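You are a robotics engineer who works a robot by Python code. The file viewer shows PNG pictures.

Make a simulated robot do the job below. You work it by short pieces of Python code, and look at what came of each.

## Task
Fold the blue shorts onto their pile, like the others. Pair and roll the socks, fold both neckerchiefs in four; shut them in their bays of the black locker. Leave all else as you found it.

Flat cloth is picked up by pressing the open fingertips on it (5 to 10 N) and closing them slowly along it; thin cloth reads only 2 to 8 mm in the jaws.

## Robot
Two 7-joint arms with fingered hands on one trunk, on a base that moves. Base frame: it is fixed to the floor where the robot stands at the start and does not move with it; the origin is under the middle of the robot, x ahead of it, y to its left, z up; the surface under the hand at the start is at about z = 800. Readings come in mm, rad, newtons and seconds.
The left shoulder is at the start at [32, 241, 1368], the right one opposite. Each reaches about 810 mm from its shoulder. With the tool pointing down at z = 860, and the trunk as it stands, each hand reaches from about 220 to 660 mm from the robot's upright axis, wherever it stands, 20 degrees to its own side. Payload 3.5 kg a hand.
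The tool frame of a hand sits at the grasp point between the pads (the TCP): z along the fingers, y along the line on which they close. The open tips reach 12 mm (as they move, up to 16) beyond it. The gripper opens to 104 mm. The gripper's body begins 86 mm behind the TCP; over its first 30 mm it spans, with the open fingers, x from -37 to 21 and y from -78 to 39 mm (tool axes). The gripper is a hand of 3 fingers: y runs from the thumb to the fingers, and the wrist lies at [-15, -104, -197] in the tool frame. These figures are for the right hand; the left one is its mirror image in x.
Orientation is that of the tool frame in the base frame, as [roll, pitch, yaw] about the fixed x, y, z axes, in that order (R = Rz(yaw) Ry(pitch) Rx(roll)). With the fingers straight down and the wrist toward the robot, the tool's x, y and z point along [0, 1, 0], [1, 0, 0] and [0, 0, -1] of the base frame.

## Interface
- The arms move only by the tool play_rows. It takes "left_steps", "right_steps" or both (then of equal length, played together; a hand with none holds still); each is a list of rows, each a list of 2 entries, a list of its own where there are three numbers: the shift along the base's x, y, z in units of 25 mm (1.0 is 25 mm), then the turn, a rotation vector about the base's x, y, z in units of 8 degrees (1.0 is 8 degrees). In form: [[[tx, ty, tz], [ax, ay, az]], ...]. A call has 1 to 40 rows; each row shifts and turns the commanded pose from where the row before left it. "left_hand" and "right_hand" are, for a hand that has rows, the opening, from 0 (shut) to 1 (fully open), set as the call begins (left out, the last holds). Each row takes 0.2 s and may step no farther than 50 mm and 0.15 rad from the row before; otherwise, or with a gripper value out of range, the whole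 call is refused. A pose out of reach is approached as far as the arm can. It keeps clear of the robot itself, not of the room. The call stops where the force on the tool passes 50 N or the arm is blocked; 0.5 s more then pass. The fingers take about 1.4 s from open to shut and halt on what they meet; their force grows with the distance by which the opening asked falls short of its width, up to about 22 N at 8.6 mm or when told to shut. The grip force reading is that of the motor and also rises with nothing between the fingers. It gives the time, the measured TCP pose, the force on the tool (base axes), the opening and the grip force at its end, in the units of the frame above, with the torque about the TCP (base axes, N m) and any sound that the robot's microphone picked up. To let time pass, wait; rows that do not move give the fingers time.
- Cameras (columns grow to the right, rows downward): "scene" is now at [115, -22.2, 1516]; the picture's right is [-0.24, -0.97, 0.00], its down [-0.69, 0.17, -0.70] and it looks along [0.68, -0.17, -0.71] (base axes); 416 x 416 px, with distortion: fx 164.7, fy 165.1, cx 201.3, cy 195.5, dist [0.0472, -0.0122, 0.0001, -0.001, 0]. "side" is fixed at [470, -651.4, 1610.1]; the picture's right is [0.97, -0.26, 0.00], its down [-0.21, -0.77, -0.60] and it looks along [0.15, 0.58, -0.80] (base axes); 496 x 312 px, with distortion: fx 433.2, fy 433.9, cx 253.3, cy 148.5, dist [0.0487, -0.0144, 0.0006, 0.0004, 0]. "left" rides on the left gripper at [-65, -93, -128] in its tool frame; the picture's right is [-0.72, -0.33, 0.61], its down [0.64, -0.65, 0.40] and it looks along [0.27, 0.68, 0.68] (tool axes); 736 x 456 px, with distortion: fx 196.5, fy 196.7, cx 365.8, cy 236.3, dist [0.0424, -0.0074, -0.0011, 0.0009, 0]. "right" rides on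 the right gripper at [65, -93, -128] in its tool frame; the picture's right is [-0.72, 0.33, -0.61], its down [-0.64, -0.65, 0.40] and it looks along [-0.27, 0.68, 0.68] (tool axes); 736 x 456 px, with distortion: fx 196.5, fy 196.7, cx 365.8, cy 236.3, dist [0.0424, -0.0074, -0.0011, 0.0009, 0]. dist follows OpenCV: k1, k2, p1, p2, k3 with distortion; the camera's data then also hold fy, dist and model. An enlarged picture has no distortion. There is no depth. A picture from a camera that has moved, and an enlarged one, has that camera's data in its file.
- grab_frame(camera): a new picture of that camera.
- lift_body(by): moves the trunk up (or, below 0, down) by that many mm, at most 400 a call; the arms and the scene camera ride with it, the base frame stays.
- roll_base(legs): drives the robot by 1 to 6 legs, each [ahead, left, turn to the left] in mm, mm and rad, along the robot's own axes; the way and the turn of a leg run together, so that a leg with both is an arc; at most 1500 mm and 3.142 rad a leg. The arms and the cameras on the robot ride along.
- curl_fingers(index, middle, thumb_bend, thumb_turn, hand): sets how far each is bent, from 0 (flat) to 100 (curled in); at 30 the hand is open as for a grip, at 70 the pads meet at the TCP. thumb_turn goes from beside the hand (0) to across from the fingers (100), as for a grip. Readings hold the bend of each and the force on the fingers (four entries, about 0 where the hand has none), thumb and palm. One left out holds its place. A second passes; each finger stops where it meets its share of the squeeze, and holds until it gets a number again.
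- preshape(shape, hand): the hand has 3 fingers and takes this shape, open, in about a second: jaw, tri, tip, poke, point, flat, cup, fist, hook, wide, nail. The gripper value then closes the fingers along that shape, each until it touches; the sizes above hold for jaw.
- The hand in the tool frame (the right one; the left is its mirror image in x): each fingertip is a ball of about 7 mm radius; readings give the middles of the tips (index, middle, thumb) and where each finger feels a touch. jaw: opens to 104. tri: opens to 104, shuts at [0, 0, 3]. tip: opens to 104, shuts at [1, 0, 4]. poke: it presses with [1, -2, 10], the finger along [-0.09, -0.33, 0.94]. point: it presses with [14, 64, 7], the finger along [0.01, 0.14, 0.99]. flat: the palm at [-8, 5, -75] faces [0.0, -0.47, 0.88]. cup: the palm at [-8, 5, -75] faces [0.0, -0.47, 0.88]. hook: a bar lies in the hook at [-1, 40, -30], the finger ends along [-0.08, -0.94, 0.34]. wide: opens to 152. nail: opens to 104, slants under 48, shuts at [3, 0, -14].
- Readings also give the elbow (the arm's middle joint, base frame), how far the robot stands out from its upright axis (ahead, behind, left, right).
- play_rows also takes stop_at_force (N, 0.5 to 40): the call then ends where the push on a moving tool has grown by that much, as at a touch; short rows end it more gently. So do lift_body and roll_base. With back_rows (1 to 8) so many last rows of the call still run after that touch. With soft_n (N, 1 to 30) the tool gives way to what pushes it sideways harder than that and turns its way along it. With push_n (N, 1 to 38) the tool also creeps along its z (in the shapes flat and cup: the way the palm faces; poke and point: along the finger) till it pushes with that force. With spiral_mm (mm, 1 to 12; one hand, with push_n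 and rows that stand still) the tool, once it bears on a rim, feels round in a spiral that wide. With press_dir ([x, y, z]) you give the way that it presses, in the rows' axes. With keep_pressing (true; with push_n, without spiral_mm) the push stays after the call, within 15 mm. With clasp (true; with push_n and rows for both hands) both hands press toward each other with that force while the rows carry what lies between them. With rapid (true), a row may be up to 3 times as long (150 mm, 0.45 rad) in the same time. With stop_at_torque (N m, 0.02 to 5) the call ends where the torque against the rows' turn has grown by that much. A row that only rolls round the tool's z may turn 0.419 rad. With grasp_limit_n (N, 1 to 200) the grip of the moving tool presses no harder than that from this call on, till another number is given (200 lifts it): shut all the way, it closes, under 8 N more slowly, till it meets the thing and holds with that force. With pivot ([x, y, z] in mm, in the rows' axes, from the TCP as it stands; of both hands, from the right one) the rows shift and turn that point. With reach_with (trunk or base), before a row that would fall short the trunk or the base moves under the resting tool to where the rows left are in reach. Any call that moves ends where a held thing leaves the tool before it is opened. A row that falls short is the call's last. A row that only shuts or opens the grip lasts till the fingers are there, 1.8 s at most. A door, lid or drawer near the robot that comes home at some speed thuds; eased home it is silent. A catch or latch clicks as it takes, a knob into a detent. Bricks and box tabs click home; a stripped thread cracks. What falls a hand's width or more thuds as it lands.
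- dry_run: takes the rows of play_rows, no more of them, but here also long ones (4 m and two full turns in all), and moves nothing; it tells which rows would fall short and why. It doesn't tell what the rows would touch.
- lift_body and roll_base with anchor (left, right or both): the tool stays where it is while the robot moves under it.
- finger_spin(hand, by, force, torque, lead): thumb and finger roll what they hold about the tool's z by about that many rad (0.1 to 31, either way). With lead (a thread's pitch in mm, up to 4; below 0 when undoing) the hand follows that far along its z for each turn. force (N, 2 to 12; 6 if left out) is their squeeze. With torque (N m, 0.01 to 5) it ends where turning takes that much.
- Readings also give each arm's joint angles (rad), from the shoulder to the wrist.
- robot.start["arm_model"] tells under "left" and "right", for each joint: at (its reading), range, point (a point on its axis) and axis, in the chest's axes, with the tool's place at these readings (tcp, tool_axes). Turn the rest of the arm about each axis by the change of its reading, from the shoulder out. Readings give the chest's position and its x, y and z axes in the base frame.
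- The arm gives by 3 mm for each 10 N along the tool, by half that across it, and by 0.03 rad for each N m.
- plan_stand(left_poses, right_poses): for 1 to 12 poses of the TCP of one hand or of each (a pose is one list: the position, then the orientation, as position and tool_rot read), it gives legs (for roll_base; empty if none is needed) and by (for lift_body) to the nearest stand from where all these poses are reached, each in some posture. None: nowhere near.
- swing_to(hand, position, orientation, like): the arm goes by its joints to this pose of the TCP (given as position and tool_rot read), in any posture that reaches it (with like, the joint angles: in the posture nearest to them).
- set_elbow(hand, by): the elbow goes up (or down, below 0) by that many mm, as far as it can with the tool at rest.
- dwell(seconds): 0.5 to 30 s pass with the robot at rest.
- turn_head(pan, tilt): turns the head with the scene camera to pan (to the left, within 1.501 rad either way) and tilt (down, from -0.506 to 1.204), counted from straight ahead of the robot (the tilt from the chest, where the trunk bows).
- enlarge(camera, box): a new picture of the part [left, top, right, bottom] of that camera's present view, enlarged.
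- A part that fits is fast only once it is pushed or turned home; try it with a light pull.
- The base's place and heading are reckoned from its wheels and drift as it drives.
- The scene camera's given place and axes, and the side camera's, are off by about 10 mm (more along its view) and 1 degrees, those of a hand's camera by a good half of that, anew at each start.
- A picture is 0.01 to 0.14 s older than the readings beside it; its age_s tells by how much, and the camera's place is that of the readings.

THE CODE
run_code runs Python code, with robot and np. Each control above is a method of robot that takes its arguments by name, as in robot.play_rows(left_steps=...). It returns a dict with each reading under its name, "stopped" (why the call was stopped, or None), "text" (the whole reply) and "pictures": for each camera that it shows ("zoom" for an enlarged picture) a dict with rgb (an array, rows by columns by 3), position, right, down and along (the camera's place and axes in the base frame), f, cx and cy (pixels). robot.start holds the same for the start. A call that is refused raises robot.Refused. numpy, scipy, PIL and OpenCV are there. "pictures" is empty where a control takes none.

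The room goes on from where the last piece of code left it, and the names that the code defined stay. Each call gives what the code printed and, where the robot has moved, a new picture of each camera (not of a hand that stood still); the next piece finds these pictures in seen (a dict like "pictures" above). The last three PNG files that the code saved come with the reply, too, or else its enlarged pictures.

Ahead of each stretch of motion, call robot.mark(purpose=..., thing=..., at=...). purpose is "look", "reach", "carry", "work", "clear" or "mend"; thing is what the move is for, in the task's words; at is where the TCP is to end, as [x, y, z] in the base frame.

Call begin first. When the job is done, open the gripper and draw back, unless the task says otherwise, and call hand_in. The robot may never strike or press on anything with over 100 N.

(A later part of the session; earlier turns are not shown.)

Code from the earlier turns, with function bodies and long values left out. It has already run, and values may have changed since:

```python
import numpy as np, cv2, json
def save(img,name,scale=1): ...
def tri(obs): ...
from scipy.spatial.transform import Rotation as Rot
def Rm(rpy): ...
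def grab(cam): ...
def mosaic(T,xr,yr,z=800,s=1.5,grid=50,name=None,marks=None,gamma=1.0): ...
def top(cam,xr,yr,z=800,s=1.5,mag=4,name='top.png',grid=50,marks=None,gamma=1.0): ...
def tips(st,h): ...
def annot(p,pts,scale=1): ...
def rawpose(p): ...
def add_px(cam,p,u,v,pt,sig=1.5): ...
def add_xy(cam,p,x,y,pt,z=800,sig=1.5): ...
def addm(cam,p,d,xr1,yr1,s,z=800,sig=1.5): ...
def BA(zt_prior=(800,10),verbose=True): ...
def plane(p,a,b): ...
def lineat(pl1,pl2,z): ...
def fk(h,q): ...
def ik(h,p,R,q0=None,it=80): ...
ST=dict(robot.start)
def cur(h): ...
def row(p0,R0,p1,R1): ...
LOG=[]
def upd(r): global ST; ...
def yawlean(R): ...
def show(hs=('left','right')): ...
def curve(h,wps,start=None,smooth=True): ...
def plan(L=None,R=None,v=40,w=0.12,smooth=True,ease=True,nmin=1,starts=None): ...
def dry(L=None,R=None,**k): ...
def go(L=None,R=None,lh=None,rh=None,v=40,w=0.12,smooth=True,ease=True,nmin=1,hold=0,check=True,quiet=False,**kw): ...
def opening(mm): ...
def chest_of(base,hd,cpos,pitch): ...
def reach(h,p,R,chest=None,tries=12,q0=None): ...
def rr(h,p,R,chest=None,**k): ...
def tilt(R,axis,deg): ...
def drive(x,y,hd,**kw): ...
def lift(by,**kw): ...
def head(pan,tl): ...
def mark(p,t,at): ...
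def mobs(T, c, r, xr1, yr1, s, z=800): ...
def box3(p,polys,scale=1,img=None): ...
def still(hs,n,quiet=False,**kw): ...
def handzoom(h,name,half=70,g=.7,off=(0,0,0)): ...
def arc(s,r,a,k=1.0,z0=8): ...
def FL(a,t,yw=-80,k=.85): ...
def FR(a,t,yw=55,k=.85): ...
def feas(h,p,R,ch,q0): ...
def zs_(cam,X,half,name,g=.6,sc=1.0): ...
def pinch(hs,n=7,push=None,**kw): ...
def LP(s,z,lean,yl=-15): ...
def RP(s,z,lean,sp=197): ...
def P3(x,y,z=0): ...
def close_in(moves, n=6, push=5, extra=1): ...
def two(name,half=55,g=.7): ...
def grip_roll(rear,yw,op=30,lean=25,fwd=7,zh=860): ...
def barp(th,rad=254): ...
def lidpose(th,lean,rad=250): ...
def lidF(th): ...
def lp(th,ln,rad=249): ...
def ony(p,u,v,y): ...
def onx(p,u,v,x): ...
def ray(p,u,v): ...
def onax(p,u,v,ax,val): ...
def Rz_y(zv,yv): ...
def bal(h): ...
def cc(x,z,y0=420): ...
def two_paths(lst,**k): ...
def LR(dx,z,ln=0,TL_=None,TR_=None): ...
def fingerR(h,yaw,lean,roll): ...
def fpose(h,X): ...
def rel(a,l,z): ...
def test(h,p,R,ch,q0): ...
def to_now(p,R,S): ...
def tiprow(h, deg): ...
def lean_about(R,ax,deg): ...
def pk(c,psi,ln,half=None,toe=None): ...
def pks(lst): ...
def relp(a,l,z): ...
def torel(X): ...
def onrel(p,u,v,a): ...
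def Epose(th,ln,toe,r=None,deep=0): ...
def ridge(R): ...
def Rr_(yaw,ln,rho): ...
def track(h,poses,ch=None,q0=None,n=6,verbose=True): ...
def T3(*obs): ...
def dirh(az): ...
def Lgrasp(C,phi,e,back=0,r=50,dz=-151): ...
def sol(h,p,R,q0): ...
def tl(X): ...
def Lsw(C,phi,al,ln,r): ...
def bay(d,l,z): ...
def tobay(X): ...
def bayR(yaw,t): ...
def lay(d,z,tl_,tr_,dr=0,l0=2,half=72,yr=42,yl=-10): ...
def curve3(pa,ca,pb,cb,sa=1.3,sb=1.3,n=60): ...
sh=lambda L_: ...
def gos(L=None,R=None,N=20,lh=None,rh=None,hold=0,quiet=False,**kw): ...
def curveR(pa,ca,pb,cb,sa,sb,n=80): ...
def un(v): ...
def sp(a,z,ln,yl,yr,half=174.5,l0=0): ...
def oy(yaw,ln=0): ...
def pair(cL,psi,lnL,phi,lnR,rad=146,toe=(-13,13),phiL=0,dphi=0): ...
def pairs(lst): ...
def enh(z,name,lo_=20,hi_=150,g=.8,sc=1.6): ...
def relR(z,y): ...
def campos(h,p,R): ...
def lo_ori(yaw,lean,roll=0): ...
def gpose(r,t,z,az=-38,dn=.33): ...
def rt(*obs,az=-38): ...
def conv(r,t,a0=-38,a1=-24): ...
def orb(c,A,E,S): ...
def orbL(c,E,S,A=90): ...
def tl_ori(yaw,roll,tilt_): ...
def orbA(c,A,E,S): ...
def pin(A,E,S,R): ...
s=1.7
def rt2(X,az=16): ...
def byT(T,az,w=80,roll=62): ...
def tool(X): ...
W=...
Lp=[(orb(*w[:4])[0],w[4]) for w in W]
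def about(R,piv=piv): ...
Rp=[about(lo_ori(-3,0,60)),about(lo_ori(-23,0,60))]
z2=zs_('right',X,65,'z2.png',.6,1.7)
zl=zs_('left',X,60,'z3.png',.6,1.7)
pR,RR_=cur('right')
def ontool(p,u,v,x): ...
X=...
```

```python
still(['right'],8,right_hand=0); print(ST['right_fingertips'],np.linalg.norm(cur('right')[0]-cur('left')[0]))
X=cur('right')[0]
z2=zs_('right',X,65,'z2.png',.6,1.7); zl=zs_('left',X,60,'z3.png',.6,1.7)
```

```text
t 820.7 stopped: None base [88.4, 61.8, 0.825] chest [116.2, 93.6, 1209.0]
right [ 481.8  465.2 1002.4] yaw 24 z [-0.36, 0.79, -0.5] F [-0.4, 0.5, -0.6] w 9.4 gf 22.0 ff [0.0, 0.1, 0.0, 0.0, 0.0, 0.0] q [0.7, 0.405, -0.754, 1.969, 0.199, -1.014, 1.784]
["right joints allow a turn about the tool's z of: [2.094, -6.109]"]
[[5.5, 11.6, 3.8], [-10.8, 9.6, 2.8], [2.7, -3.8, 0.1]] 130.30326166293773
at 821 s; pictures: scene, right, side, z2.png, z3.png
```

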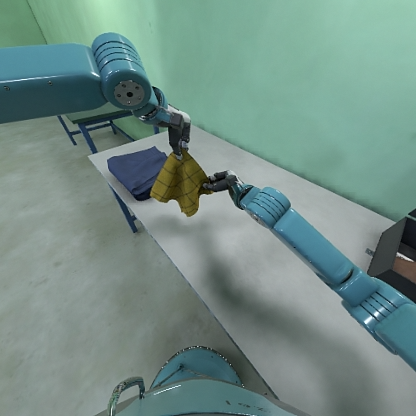

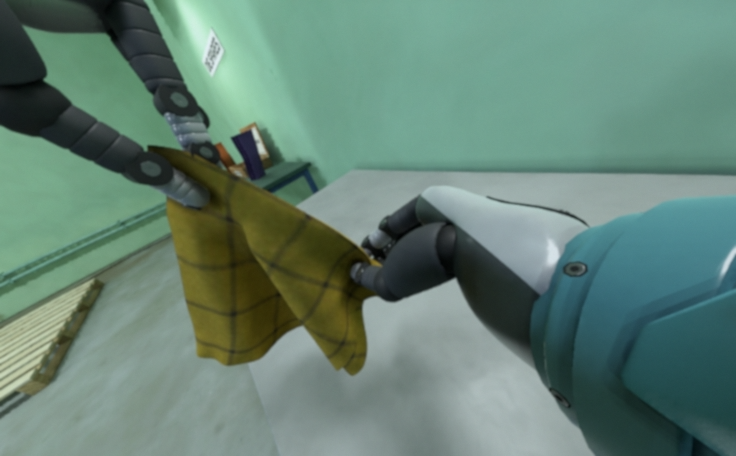

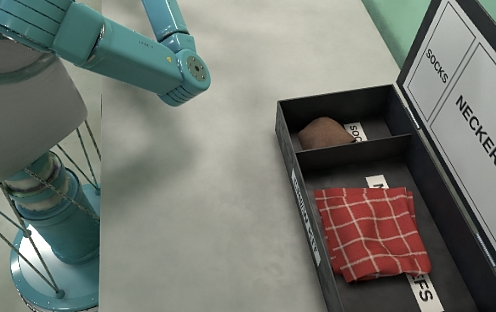

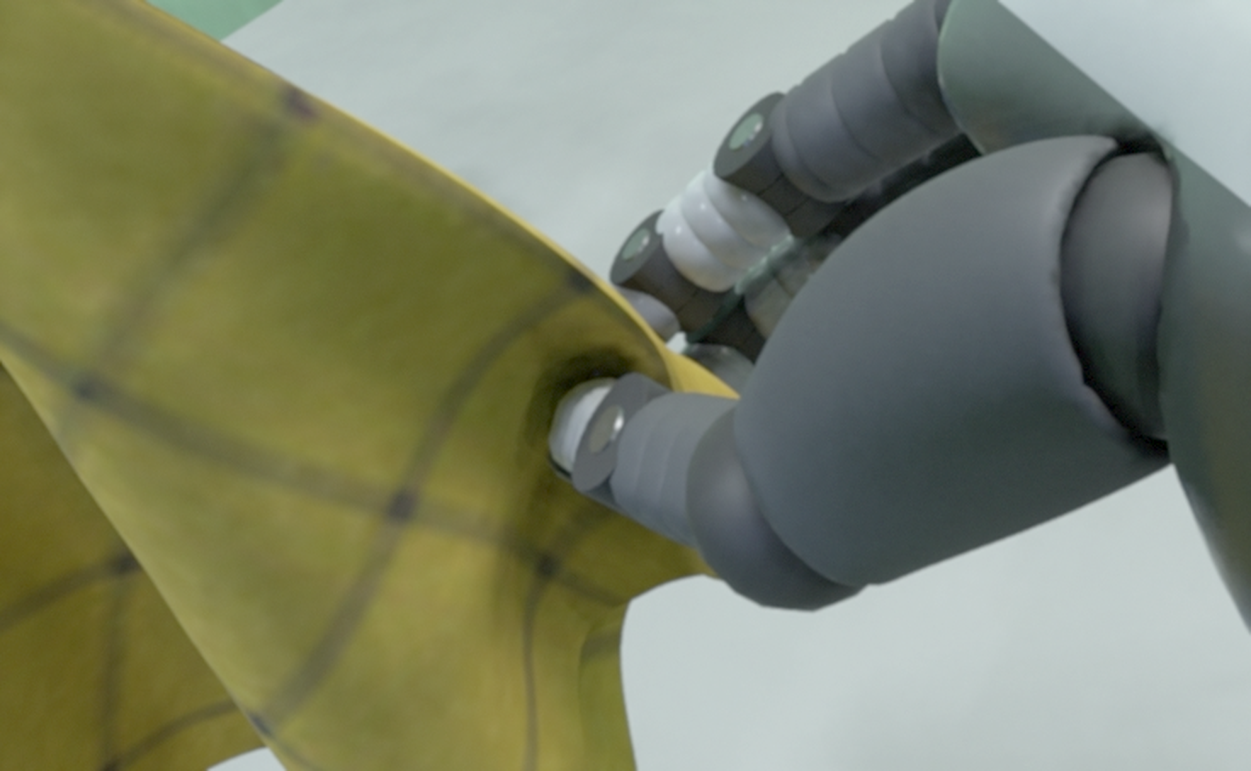

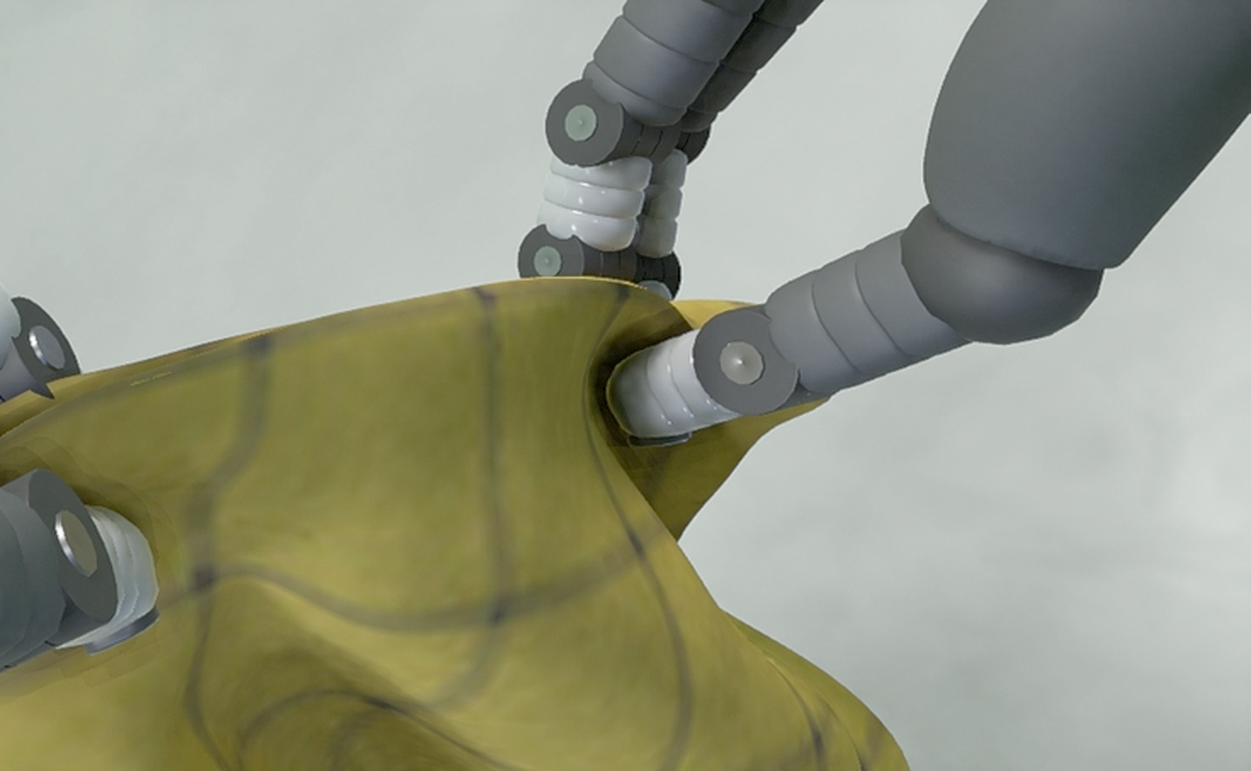

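```python
W=[((566,57,1115),-93,-38,130,tl_ori(-21,-7,13),lo_ori(-12,12,42)),((560,61,1120),-91,-18,130,tl_ori(-15,-15,23),lo_ori(0,26,20)),((555,65,1125),-90,0,130,tl_ori(-10,-24,32),tl_ori(12,0,38))]
Lp=[(orb(*w[:4])[0],w[4]) for w in W]; Rp=[(orb(*w[:4])[1],w[5]) for w in W]
print([round(np.linalg.norm(campos('left',*a)-campos('right',*b))) for a,b in zip(Lp,Rp)])
mark('work','yellow neckerchief: second fold, swing the closed edge level',Rp[-1][0])
gos(L=Lp,R=Rp,N=18,hold=4)
c=(cur('left')[0]+cur('right')[0])/2; print(torel(cur('left')[0]),torel(cur('right')[0]))
zs1=zs_('scene',c-[0,0,90],50,'z1.png',.6,1.8); z2=zs_('right',c-[0,0,90],190,'z2.png',.6,1.5); zl=zs_('left',c-[0,0,90],190,'z3.png',.6,1.5)
```

```text
[110, 92, 101]
t 825.2 stopped: None base [88.4, 61.8, 0.825] chest [115.0, 94.2, 1207.1]
left [ 418.   512.8 1124.6] yaw 36 z [0.58, 0.04, -0.81] F [0.0, 0.4, -1.6] w 0.1 gf 22.3 ff [0.1, 0.0, 0.0, 0.0, 0.1, 0.0] q [1.73, 0.796, -1.532, 2.121, 0.518, -0.923, 1.524]
right [ 512.5  427.2 1125.8] yaw 63 z [0.41, 0.46, -0.79] F [-0.2, 1.2, -1.4] w 6.5 gf 21.8 ff [0.1, 0.0, 0.0, 0.0, 0.1, 0.0] q [1.323, 0.499, -1.121, 2.162, 0.164, -1.546, 1.021]
["left joints allow a turn about the tool's z of: [6.109, -1.92]", "right joints allow a turn about the tool's z of: [0.698, -4.189]"]
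[ 554.9   63.9 1124.6] [ 556.2  -63.6 1125.8]
at 825 s; pictures: scene, right, left, side, z1.png, z2.png, z3.png
```

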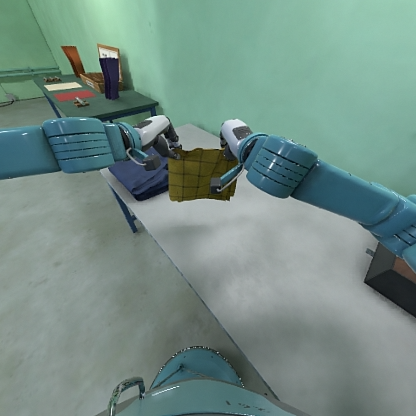

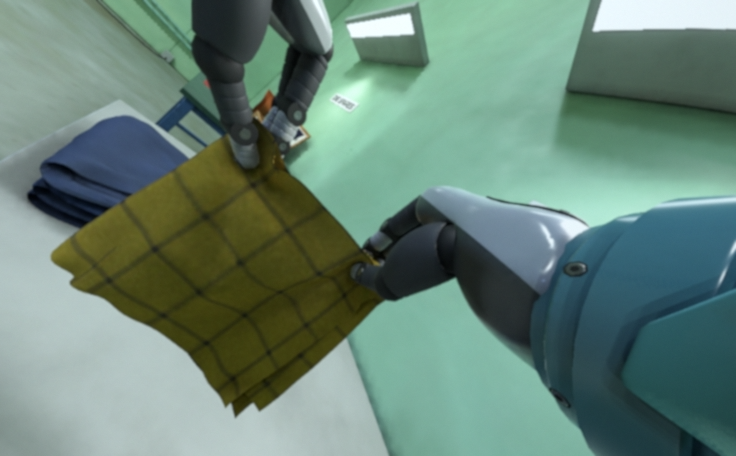

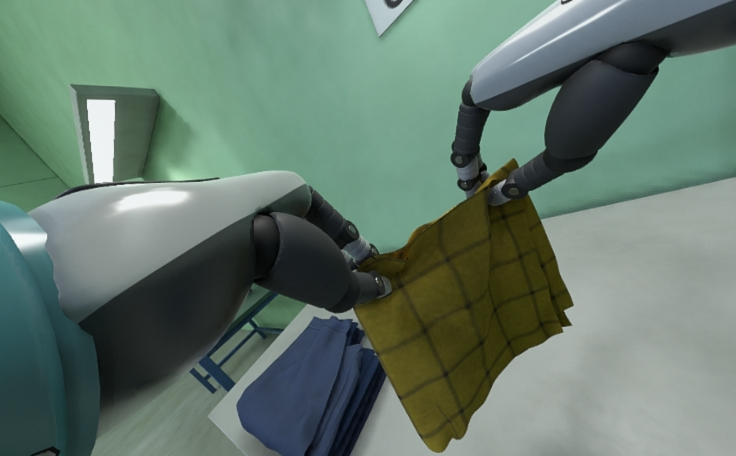

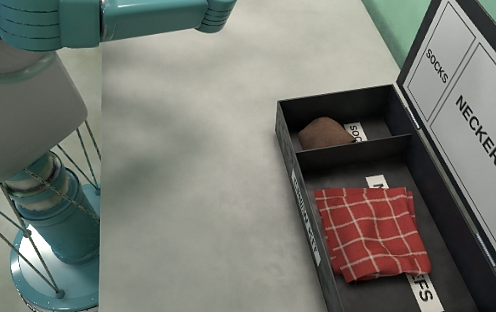

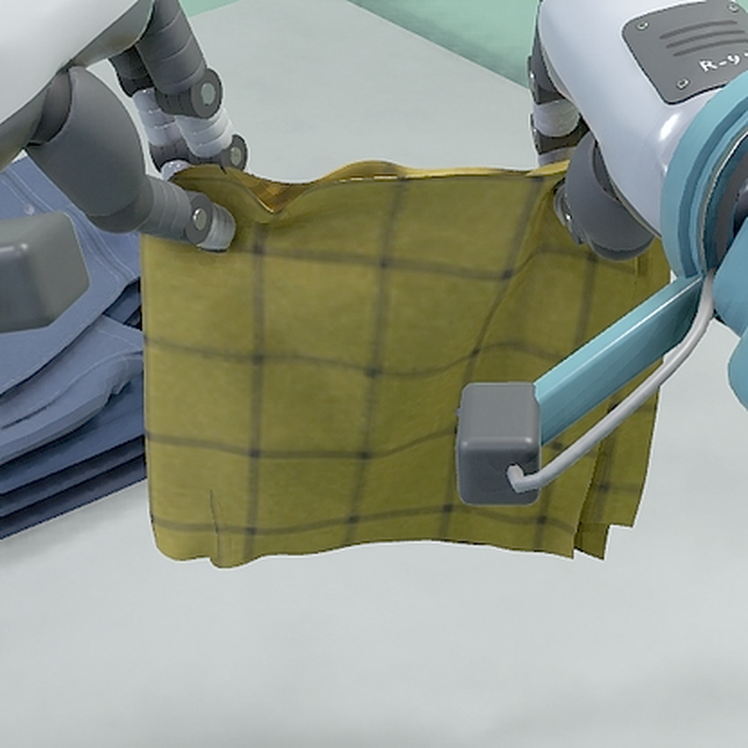

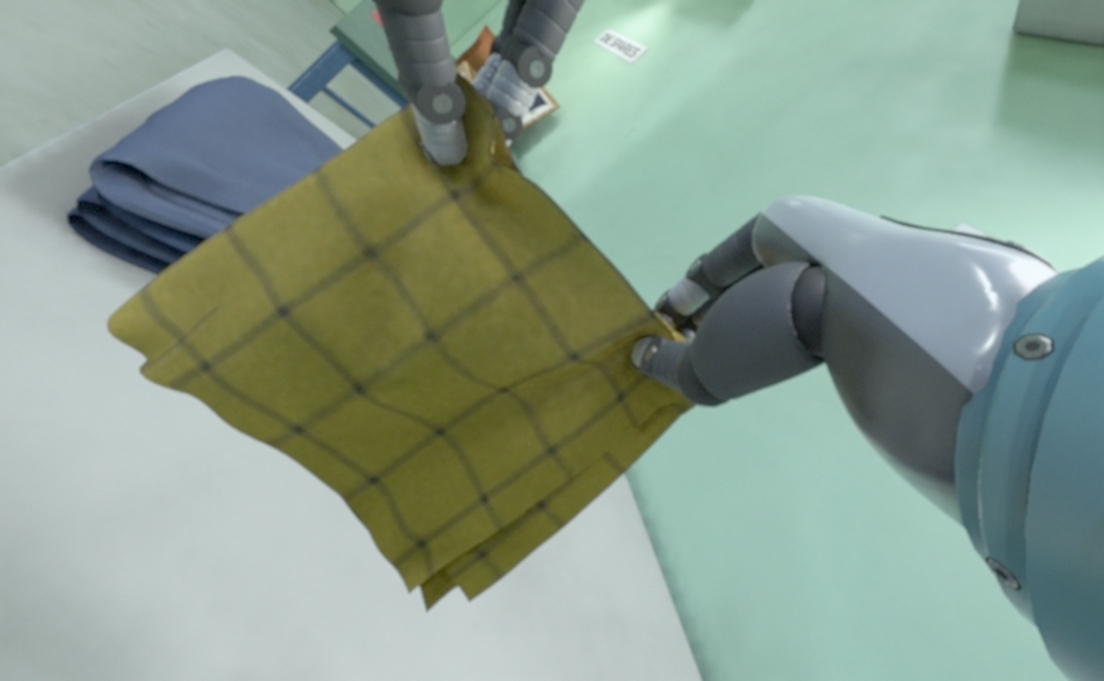

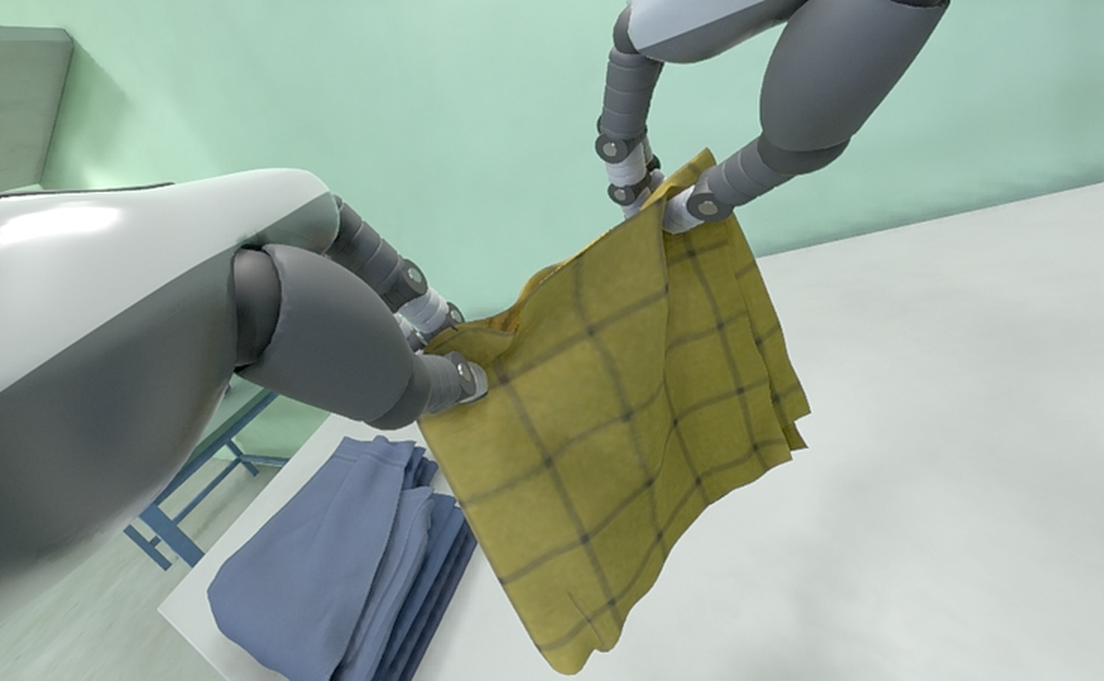

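```python
for n,a,b in (('c1',(792,459),(410,591)),('c2',(807,448),(427,610)),('c3',(810,413),(469,601)),('M',(566,673),(108,322)),('top r',(708,149),(692,404))):
    print(n,T3((zl,a[0]/1.5,a[1]/1.5),(z2,b[0]/1.5,b[1]/1.5)))
print(ST['stands out'],ST['right_fingertips'],ST['left_fingertips'])
for i in (243,245,246,247):
    l=LOG[i]; print(i,[ (tobay(l[h+'_position']).tolist(), Rm(l[h+'_tool_rot'])[:,2].round(2).tolist(), l[h+'_joint angles']) for h in ('left','right')], l['chest position'], l['chest axes'][0])
```

```text
c1 (array([543., -80., 952.]), [0.8, 0.8])
c2 (array([544., -94., 949.]), [0.7, 0.7])
c3 (array([ 545., -104.,  968.]), [1.0, 1.0])
M (array([532.,  94., 960.]), [0.8, 0.8])
top r (array([ 556.,  -98., 1130.]), [10.6, 10.6])
[586.0, 240.0, 498.0, 431.0] [[3.7, 11.0, 3.3], [-10.2, 8.8, 2.9], [1.7, -2.8, 0.1]] [[-7.3, 1.7, 5.0], [12.4, -0.6, 3.6], [-0.9, -13.8, 4.8]]
243 [([26.3, 72.0, 1123.8], [0.67, -0.05, -0.74], [2.227, 0.405, -2.203, 2.002, 0.361, -1.248, 2.016]), ([44.5, -70.0, 1122.7], [0.57, -0.04, -0.82], [1.395, 0.497, -0.993, 1.726, 0.796, -1.042, 0.03])] [130.0, -326.5, 1207.7] [0.9889, -0.0785, -0.1259]
245 [([60.1, 63.2, 1035.3], [0.59, -0.04, -0.81], [1.353, 0.464, -1.127, 1.895, 0.134, -1.363, 1.052]), ([83.3, -76.2, 1037.4], [0.51, -0.04, -0.86], [1.299, 0.375, -0.796, 1.616, 0.724, -1.124, -0.091])] [151.2, -327.7, 1148.6] [0.981, -0.0779, -0.1776]
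246 [([161.5, 62.7, 865.9], [0.34, -0.02, -0.94], [1.321, 0.215, -1.208, 1.042, 0.349, -0.836, 0.855]), ([163.4, -76.5, 865.8], [0.36, -0.03, -0.93], [1.239, 0.127, -0.834, 0.874, 0.735, -0.719, -0.239])] [151.1, -327.8, 1148.9] [0.9811, -0.0779, -0.1773]
247 [([194.1, 65.1, 828.8], [0.31, -0.02, -0.95], [1.361, 0.016, -1.199, 0.543, 0.478, -0.571, 0.665]), ([186.0, -74.9, 830.3], [0.34, -0.02, -0.94], [1.395, -0.106, -0.717, 0.218, 1.059, -0.497, -0.771])] [151.0, -327.8, 1149.0] [0.9811, -0.0779, -0.1772]
at 825 s; pictures: none, as the robot has not moved
```

```python
mark('carry','yellow neckerchief to its bay',(643,-285,1125))
drive(90,-325,-2.5); show()
bx,by,bh=ST['robot x, y, heading']; hd=np.degrees(bh); fw=np.array([np.cos(bh),np.sin(bh),0]); lf=np.array([-np.sin(bh),np.cos(bh),0]); B3=Rot.from_euler('z',hd,degrees=True).as_matrix()
top('scene',(600,1000),(-620,-60),905,1.8,name='t1.png',gamma=.55)
top('side',(600,1000),(-620,-60),905,1.8,name='t2.png',gamma=.55)
```

```text
leg [-150.51, -369.78, -0.87] took 2.9
t 828.1 stopped: None base [101.1, -324.0, -0.055] chest [144.8, -329.3, 1208.5]
left [ 659.2 -294.2 1124.6] yaw -15 z [0.4, -0.42, -0.81] F [-0.3, 0.5, -0.4] w 0.1 gf 21.8 ff [0.0, 0.1, 0.0, 0.1, 0.0, 0.0] q [1.728, 0.796, -1.532, 2.121, 0.517, -0.923, 1.524]
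right [ 653.8 -422.6 1124.9] yaw 12 z [0.62, -0.04, -0.79] F [0.4, 0.4, 0.1] w 6.5 gf 22.0 ff [0.0, 0.0, 0.1, 0.0, 0.0, 0.1] q [1.325, 0.494, -1.122, 2.161, 0.159, -1.557, 1.019]
at 830 s; pictures: scene, right, left, side, t1.png, t2.png
```

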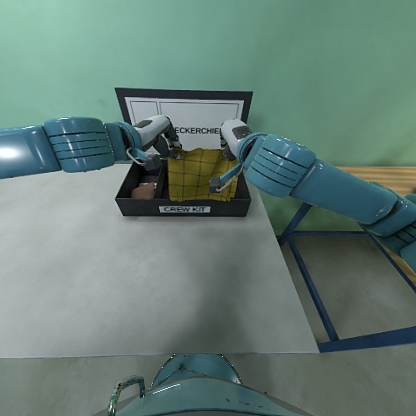

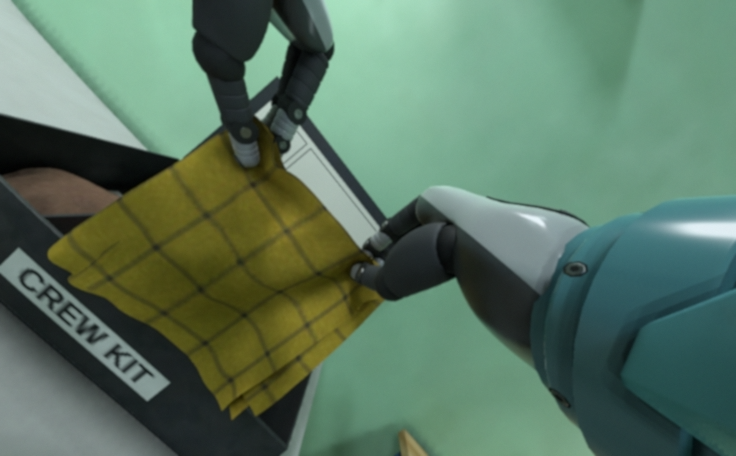

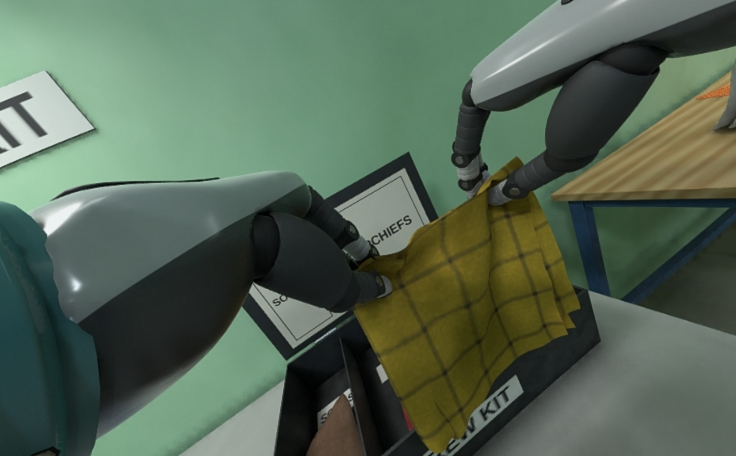

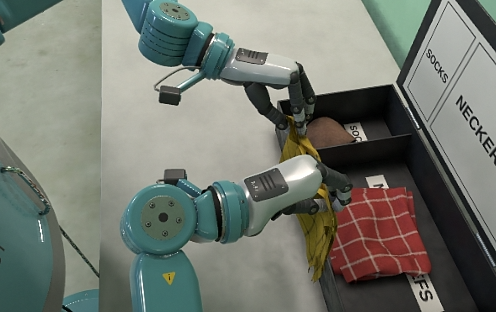

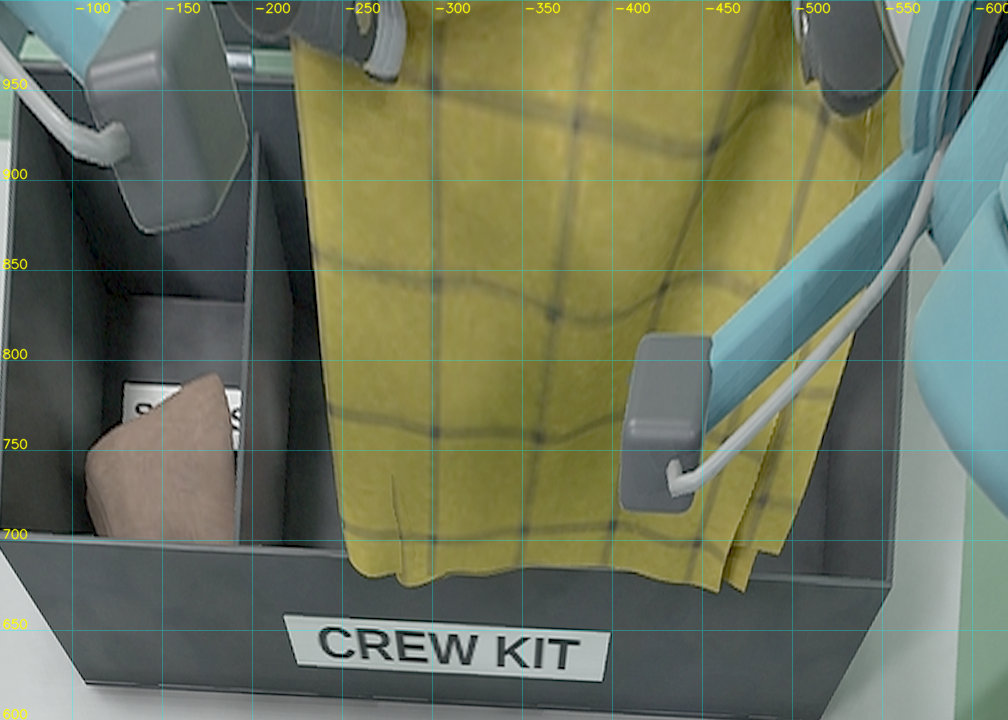

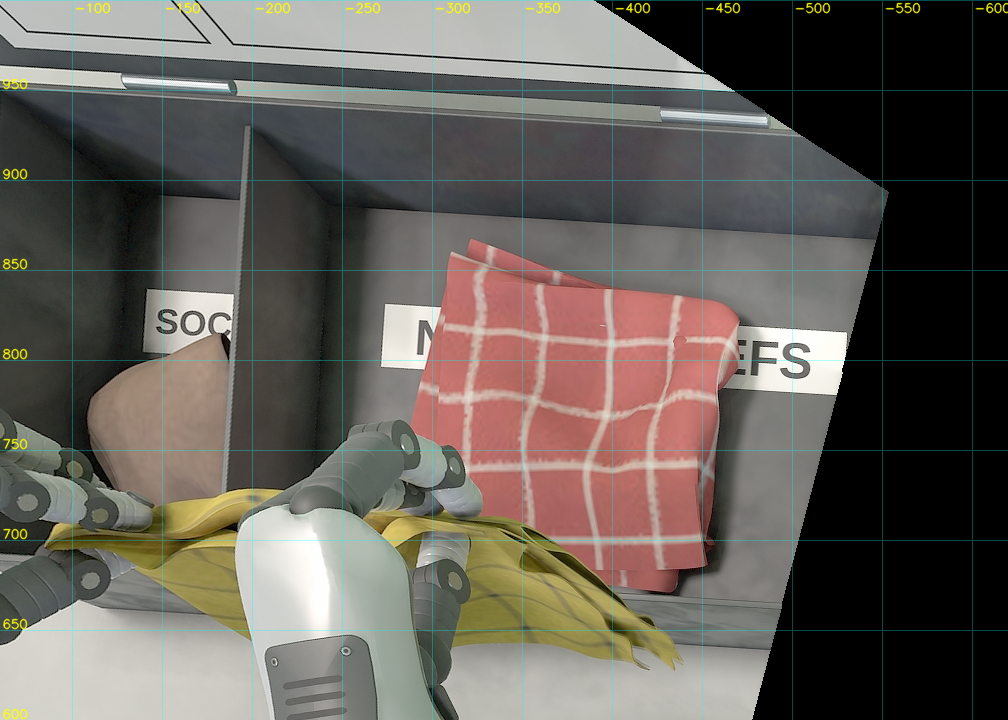

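```python
import inspect
print(ST['robot x, y, heading'],ST['stands out'],ST['chest position'],ST['head pan, tilt'])
save(grab('scene')['rgb'],'a.png',2)
top('scene',(600,1050),(-620,-100),905,1.5,name='b.png',gamma=.6)
top('side',(600,1050),(-620,-100),905,1.5,name='c.png',gamma=.6)
```

```text
[101.1, -324.0, -0.055] [586.0, 240.0, 497.0, 430.0] [144.8, -329.3, 1208.5] [0.0, 0.78]
at 830 s; pictures: a.png, b.png, c.png
```

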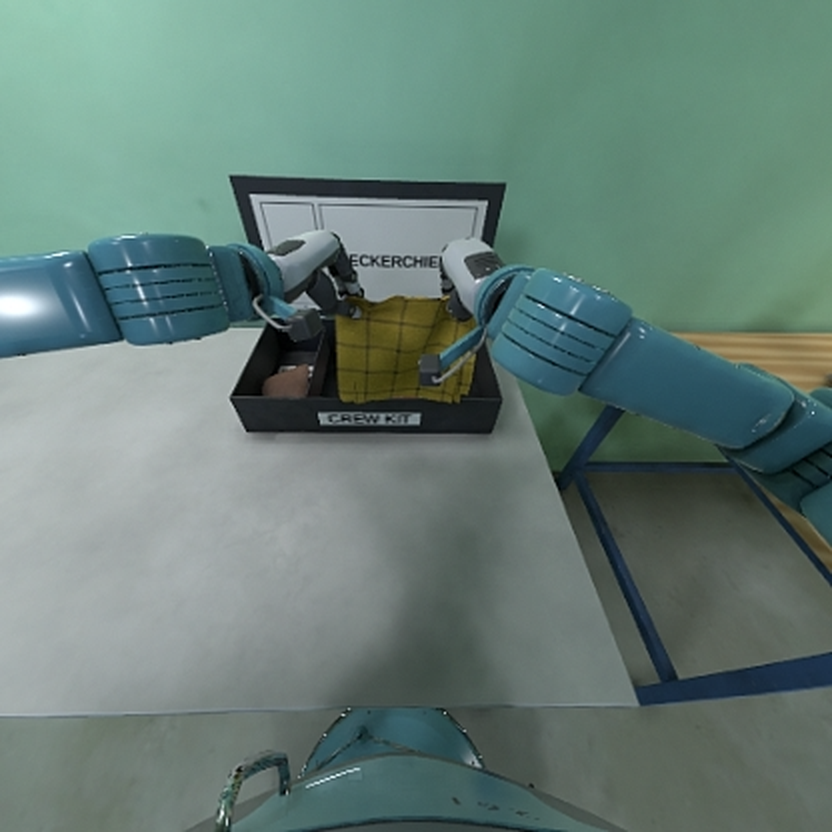

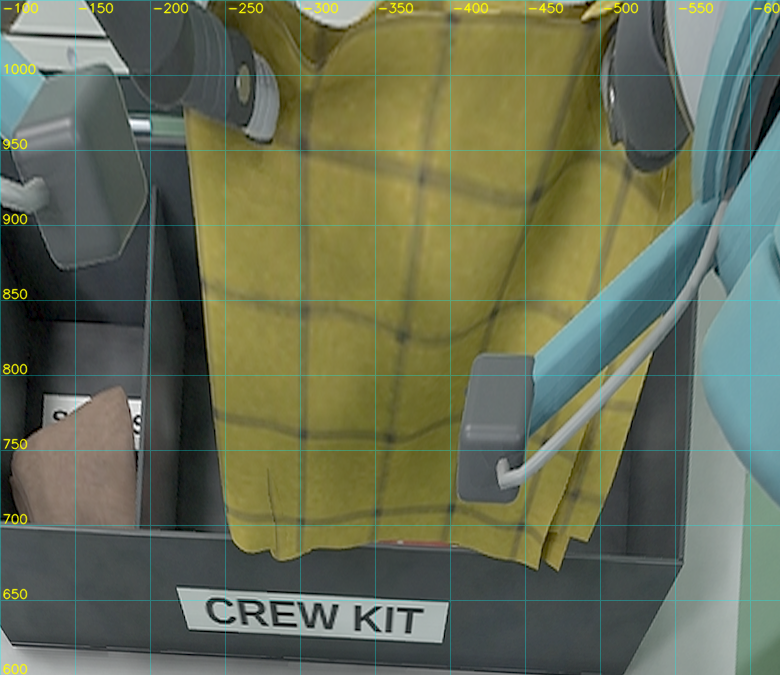

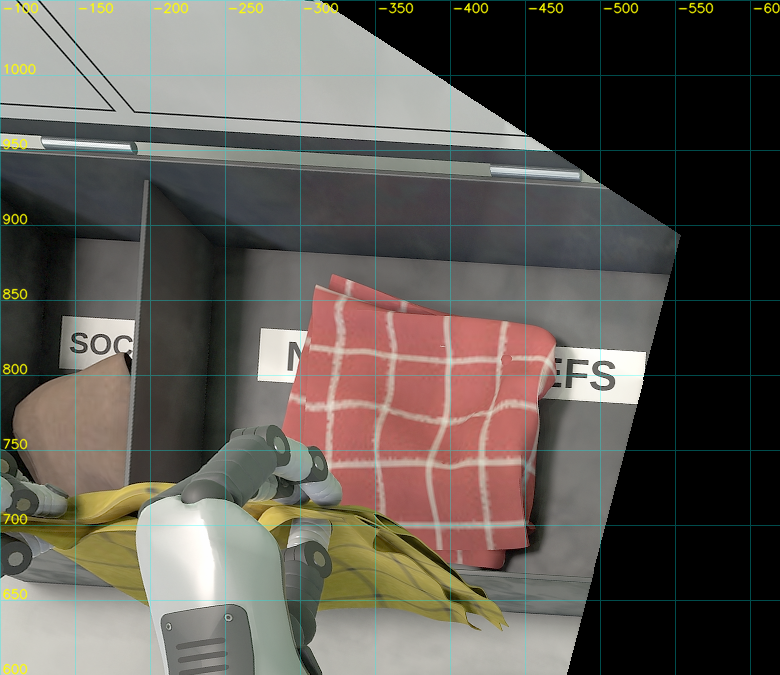

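```python
top('scene',(150,450),(-700,0),802,1.2,name='a.png',gamma=.7)
top('left',(600,1050),(-620,-100),905,1.5,name='b.png',gamma=.6)
top('right',(600,1050),(-620,-100),905,1.5,name='c.png',gamma=.6)
```

```text
at 830 s; pictures: a.png, b.png, c.png
```

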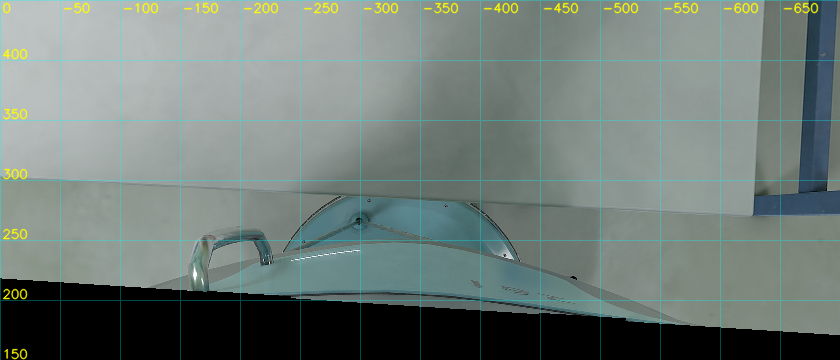

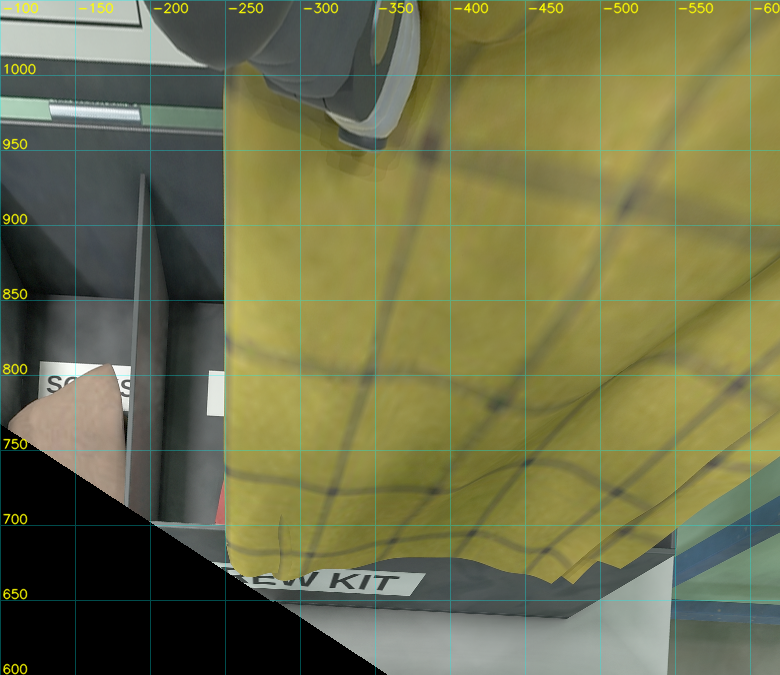

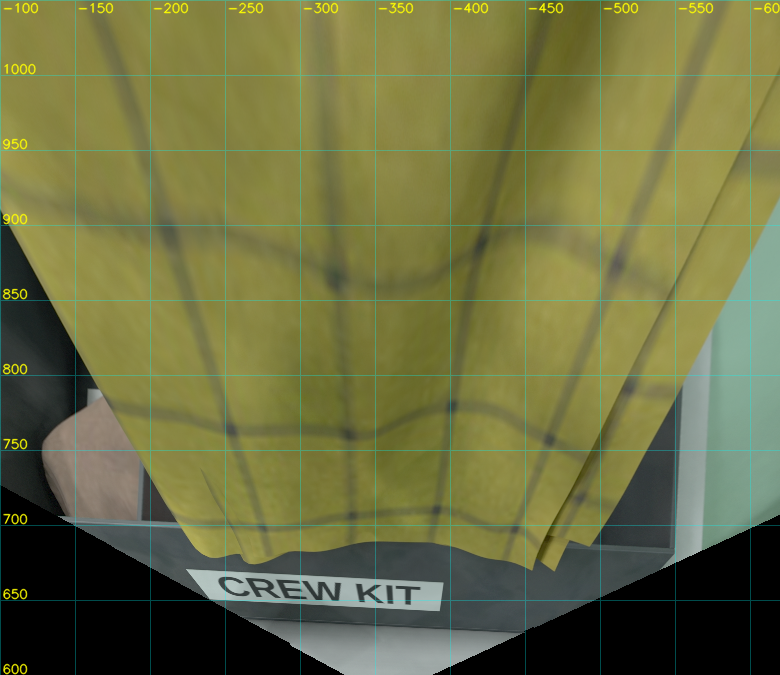

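```python
B0=np.array([694.,-365.,0]); bu=fw.copy(); bv=lf.copy(); print(bu,bv)
top('side',(640,1000),(-560,-120),820,1.8,name='a.png',gamma=.7)
for h in('left','right'): print(h,tobay(cur(h)[0]),np.round(ST[h+'_joint angles'],2),ST[h+'_elbow'],tobay(campos(h,*cur(h))))
```

```text
[ 1.  -0.1  0. ] [0.1 1.  0. ]
left [ -38.6   68.8 1124.6] [ 1.7  0.8 -1.5  2.1  0.5 -0.9  1.5] [419.1, 91.5, 1212.2] [-316.6  417.3 1196.9]
right [ -37.   -59.7 1124.9] [ 1.3  0.5 -1.1  2.2  0.2 -1.6  1. ] [408.5, -704.4, 1115.7] [-316.2  324.4 1161.2]
at 830 s; pictures: a.png
```

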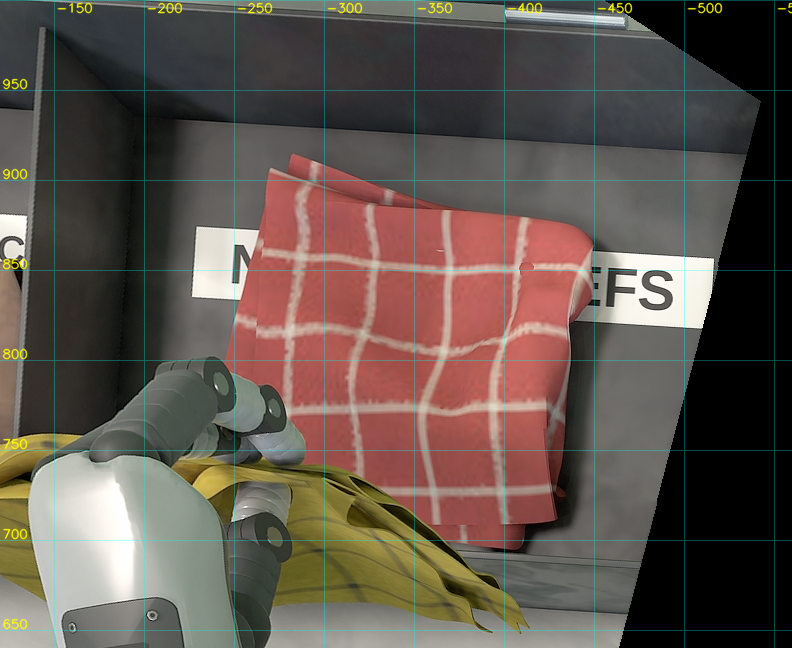

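```python
def layY(d,z,tl_,tr_,l0=26,half=64,rl=-24,yl=-10,yr=12,dr=0):
    return (bay(d,l0+half,z),tl_ori(yl,rl,tl_)),(bay(d+dr,l0-half,z),tl_ori(yr,0,tr_))
ch=(np.array(ST['chest position'])-[0,0,59],np.array(ST['chest axes']).T)
print(ST['chest axes'])
path=[layY(62,1066,32,38),layY(52,1000,32,38),layY(80,968,30,34),layY(124,928,27,30),layY(164,886,24,26),layY(194,846,22,24)]
for i,h in enumerate(('left','right')):
    track(h,[p[i] for p in path],ch,q0=ST[h+'_joint angles'])
for p in path:
    a=tobay(relp(*campos('left',*p[0])));b=tobay(relp(*campos('right',*p[1])));print(a,b,np.linalg.norm(a-b).round())
```

```text
[[0.9908, -0.0513, -0.1255], [0.0518, 0.9987, 0.0005], [0.1253, -0.007, 0.9921]]
   l err 0 [1.76, 0.69, -1.59, 1.68, 0.69, -0.62, 1.3] marg 0.83 j4 elbow [313, 408, 1163]
   l err 0 [1.58, 0.71, -1.56, 1.72, 0.44, -0.6, 1.42] marg 0.79 j4 elbow [309, 413, 1119]
   l err 0 [1.56, 0.63, -1.6, 1.54, 0.48, -0.5, 1.39] marg 0.96 j3 elbow [320, 393, 1110]
   l err 0 [1.58, 0.47, -1.74, 1.2, 0.67, -0.29, 1.29] marg 0.83 j3 elbow [342, 351, 1111]
   l err 0 [1.72, 0.13, -2.49, 0.71, 1.17, 0.14, 1.47] marg 0.08 j3 elbow [365, 259, 1131]
   l err 85 [1.6, 0.05, -2.49, 0.46, 0.67, 0.23, 2.01] marg 0.08 j3 elbow [348, 190, 1055]
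   r err 0 [1.39, 0.36, -1.13, 1.71, 0.17, -1.26, 0.95] marg 0.75 j6 elbow [346, -324, 1070]
   r err 0 [1.26, 0.38, -1.19, 1.74, 0.03, -1.21, 1.04] marg 0.77 j4 elbow [332, -331, 1034]
   r err 0 [1.26, 0.34, -1.2, 1.56, 0.08, -1.1, 1.02] marg 0.74 j2 elbow [335, -317, 1033]
   r err 0 [1.28, 0.24, -1.21, 1.24, 0.16, -0.91, 0.97] marg 0.64 j2 elbow [343, -287, 1036]
   r err 0 [1.33, 0.07, -1.23, 0.79, 0.27, -0.67, 0.86] marg 0.47 j2 elbow [350, -236, 1046]
   r err 15 [1.43, -0.17, -1.8, 0.2, 0.92, -0.3, 0.78] marg 0.16 j4 elbow [344, -162, 1064]
[ -92.7   98.9 1138.4] [ -99.1    6.2 1102.5] 100.0
[-102.7   98.9 1072.4] [-109.1    6.2 1036.5] 100.0
[ -72.1   98.9 1045.7] [ -78.2    6.2 1015.7] 98.0
[ -23.8   98.9 1013.6] [-30.5   6.2 986.6] 97.0
[ 20.9  98.9 979.2] [ 14.    6.2 955.2] 96.0
[ 54.2  98.9 944.1] [ 46.5   6.2 920.4] 96.0
at 830 s; pictures: none, as the robot has not moved
```

```python
print(type(LOG),len(LOG)); 
e=LOG[-1]; print(type(e), e if not isinstance(e,dict) else list(e.keys()))
seenc=set()
for e in LOG:
    try:
        c=e['chest position']
        if abs(c[2]-1149)<8 and e['robot x, y, heading'][1]<-250:
            k=tuple(np.round(c))
            if k not in seenc: seenc.add(k); print(e['t'],c,e['chest axes'],e['robot x, y, heading'],e['stands out'])
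    except Exception as ex: pass
```

```text
<class 'list'> 330
<class 'dict'> ['stopped', 'text', 't', 'left_position', 'left_tool_rot', 'left_ft_force', 'left_ft_torque', 'left_grip_width', 'left_grip_force', 'left_shape', 'left_bend', 'left_finger forces', 'left_fingertips', 'left_joint angles', 'left_elbow', 'right_position', 'right_tool_rot', 'right_ft_force', 'right_ft_torque', 'right_grip_width', 'right_grip_force', 'right_shape', 'right_bend', 'right_finger forces', 'right_fingertips', 'right_joint angles', 'right_elbow', 'trunk travel left (down, up)', 'robot x, y, heading', 'stands out', 'chest position', 'chest axes', 'head pan, tilt']
534.6 [148.6, -327.1, 1150.8] [[0.9813, -0.0778, -0.176], [0.0791, 0.9969, 0.0], [0.1755, -0.0139, 0.9844]] [88.2, -321.0, -0.085] [655.0, 240.0, 432.0, 418.0]
538.3 [151.2, -327.7, 1148.6] [[0.981, -0.0779, -0.1776], [0.0791, 0.9969, -0.0001], [0.1771, -0.014, 0.9841]] [88.3, -321.0, -0.085] [695.0, 240.0, 420.0, 407.0]
at 830 s; pictures: none, as the robot has not moved
```

```python
ch=chest_of((101.1,-324.0),-3.15,(63,0,1149),10.2)
path=[layY(62,1066,32,38),layY(52,1000,32,38),layY(80,968,30,34,rl=-23),layY(124,928,28,31,rl=-20),layY(164,886,26,28,rl=-16),layY(192,846,24,26,rl=-12)]
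for i,h in enumerate(('left','right')):
    track(h,[p[i] for p in path],ch,q0=ST[h+'_joint angles'])
for p in path:
    a=tobay(relp(*campos('left',*p[0])));b=tobay(relp(*campos('right',*p[1])));print(a,b,np.linalg.norm(a-b).round())
for e in LOG:
    if 536<e['t']<556: print(e['t'],e['left_position'],np.round(e['left_tool_rot'],2),e['right_position'],e['left_grip_width'],e['right_grip_width'],np.round(e['left_joint angles'],2),np.round(e['right_joint angles'],2))
```

```text
l err 0 [1.79, 0.73, -1.56, 1.77, 0.65, -0.68, 1.33] marg 0.74 j4 elbow [327, 419, 1156]
   l err 0 [1.62, 0.74, -1.54, 1.81, 0.41, -0.67, 1.45] marg 0.70 j4 elbow [322, 423, 1115]
   l err 0 [1.59, 0.67, -1.57, 1.65, 0.43, -0.59, 1.42] marg 0.87 j4 elbow [334, 405, 1105]
   l err 0 [1.58, 0.53, -1.63, 1.36, 0.48, -0.48, 1.36] marg 0.93 j2 elbow [354, 367, 1097]
   l err 0 [1.57, 0.35, -1.73, 1.02, 0.58, -0.36, 1.27] marg 0.75 j2 elbow [370, 316, 1089]
   l err 0 [1.56, 0.11, -1.97, 0.59, 1.0, -0.19, 1.03] marg 0.51 j2 elbow [378, 247, 1079]
   r err 0 [1.42, 0.38, -1.11, 1.8, 0.17, -1.32, 0.95] marg 0.68 j6 elbow [361, -327, 1063]
   r err 0 [1.29, 0.4, -1.18, 1.83, 0.02, -1.27, 1.04] marg 0.68 j4 elbow [345, -335, 1027]
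   r err 0 [1.29, 0.37, -1.18, 1.66, 0.07, -1.16, 1.02] marg 0.77 j2 elbow [348, -323, 1025]
   r err 0 [1.3, 0.28, -1.2, 1.37, 0.11, -0.97, 0.99] marg 0.68 j2 elbow [354, -298, 1025]
   r err 0 [1.32, 0.15, -1.22, 1.0, 0.16, -0.75, 0.94] marg 0.55 j2 elbow [362, -259, 1029]
   r err 0 [1.36, -0.04, -1.23, 0.52, 0.25, -0.48, 0.86] marg 0.36 j2 elbow [364, -201, 1040]
[ -92.7   98.9 1138.4] [ -99.1    6.2 1102.5] 100.0
[-102.7   98.9 1072.4] [-109.1    6.2 1036.5] 100.0
[ -72.4   96.5 1045.4] [ -78.2    6.2 1015.7] 95.0
[ -26.4   89.1 1009.4] [-31.5   6.2 983.9] 87.0
[ 15.6  79.4 970.5] [ 11.7   6.2 950. ] 76.0
[ 46.   69.7 932.9] [ 42.    6.2 915.2] 66.0
538.3 [733.2, -297.9, 1035.3] [ 2.5 -0.1  1.4] [747.1, -438.6, 1037.4] 0.0 4.2 [ 1.4  0.5 -1.1  1.9  0.1 -1.4  1.1] [ 1.3  0.4 -0.8  1.6  0.7 -1.1 -0.1]
544.6 [834.3, -305.1, 865.9] [ 2.8 -0.1  1.3] [827.0, -444.2, 865.8] 0.0 4.1 [ 1.3  0.2 -1.2  1.   0.3 -0.8  0.9] [ 1.2  0.1 -0.8  0.9  0.7 -0.7 -0.2]
547.4 [867.0, -304.9, 828.8] [ 2.8 -0.1  1.3] [849.6, -444.1, 830.3] 0.0 4.1 [ 1.4  0.  -1.2  0.5  0.5 -0.6  0.7] [ 1.4 -0.1 -0.7  0.2  1.1 -0.5 -0.8]
548.8 [867.0, -304.5, 828.7] [ 2.8 -0.1  1.3] [849.7, -444.3, 830.5] 32.1 32.4 [ 1.4  0.  -1.2  0.5  0.5 -0.6  0.7] [ 1.4 -0.1 -0.7  0.2  1.1 -0.5 -0.8]
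552.2 [642.4, -178.5, 1060.9] [2.6 0.  1.1] [608.7, -555.4, 1060.4] 32.1 32.4 [ 1.3  1.1 -0.9  2.3  0.7 -1.1  0.9] [ 1.   0.9 -0.5  2.3  0.7 -1.2  0.7]
at 830 s; pictures: none, as the robot has not moved
```

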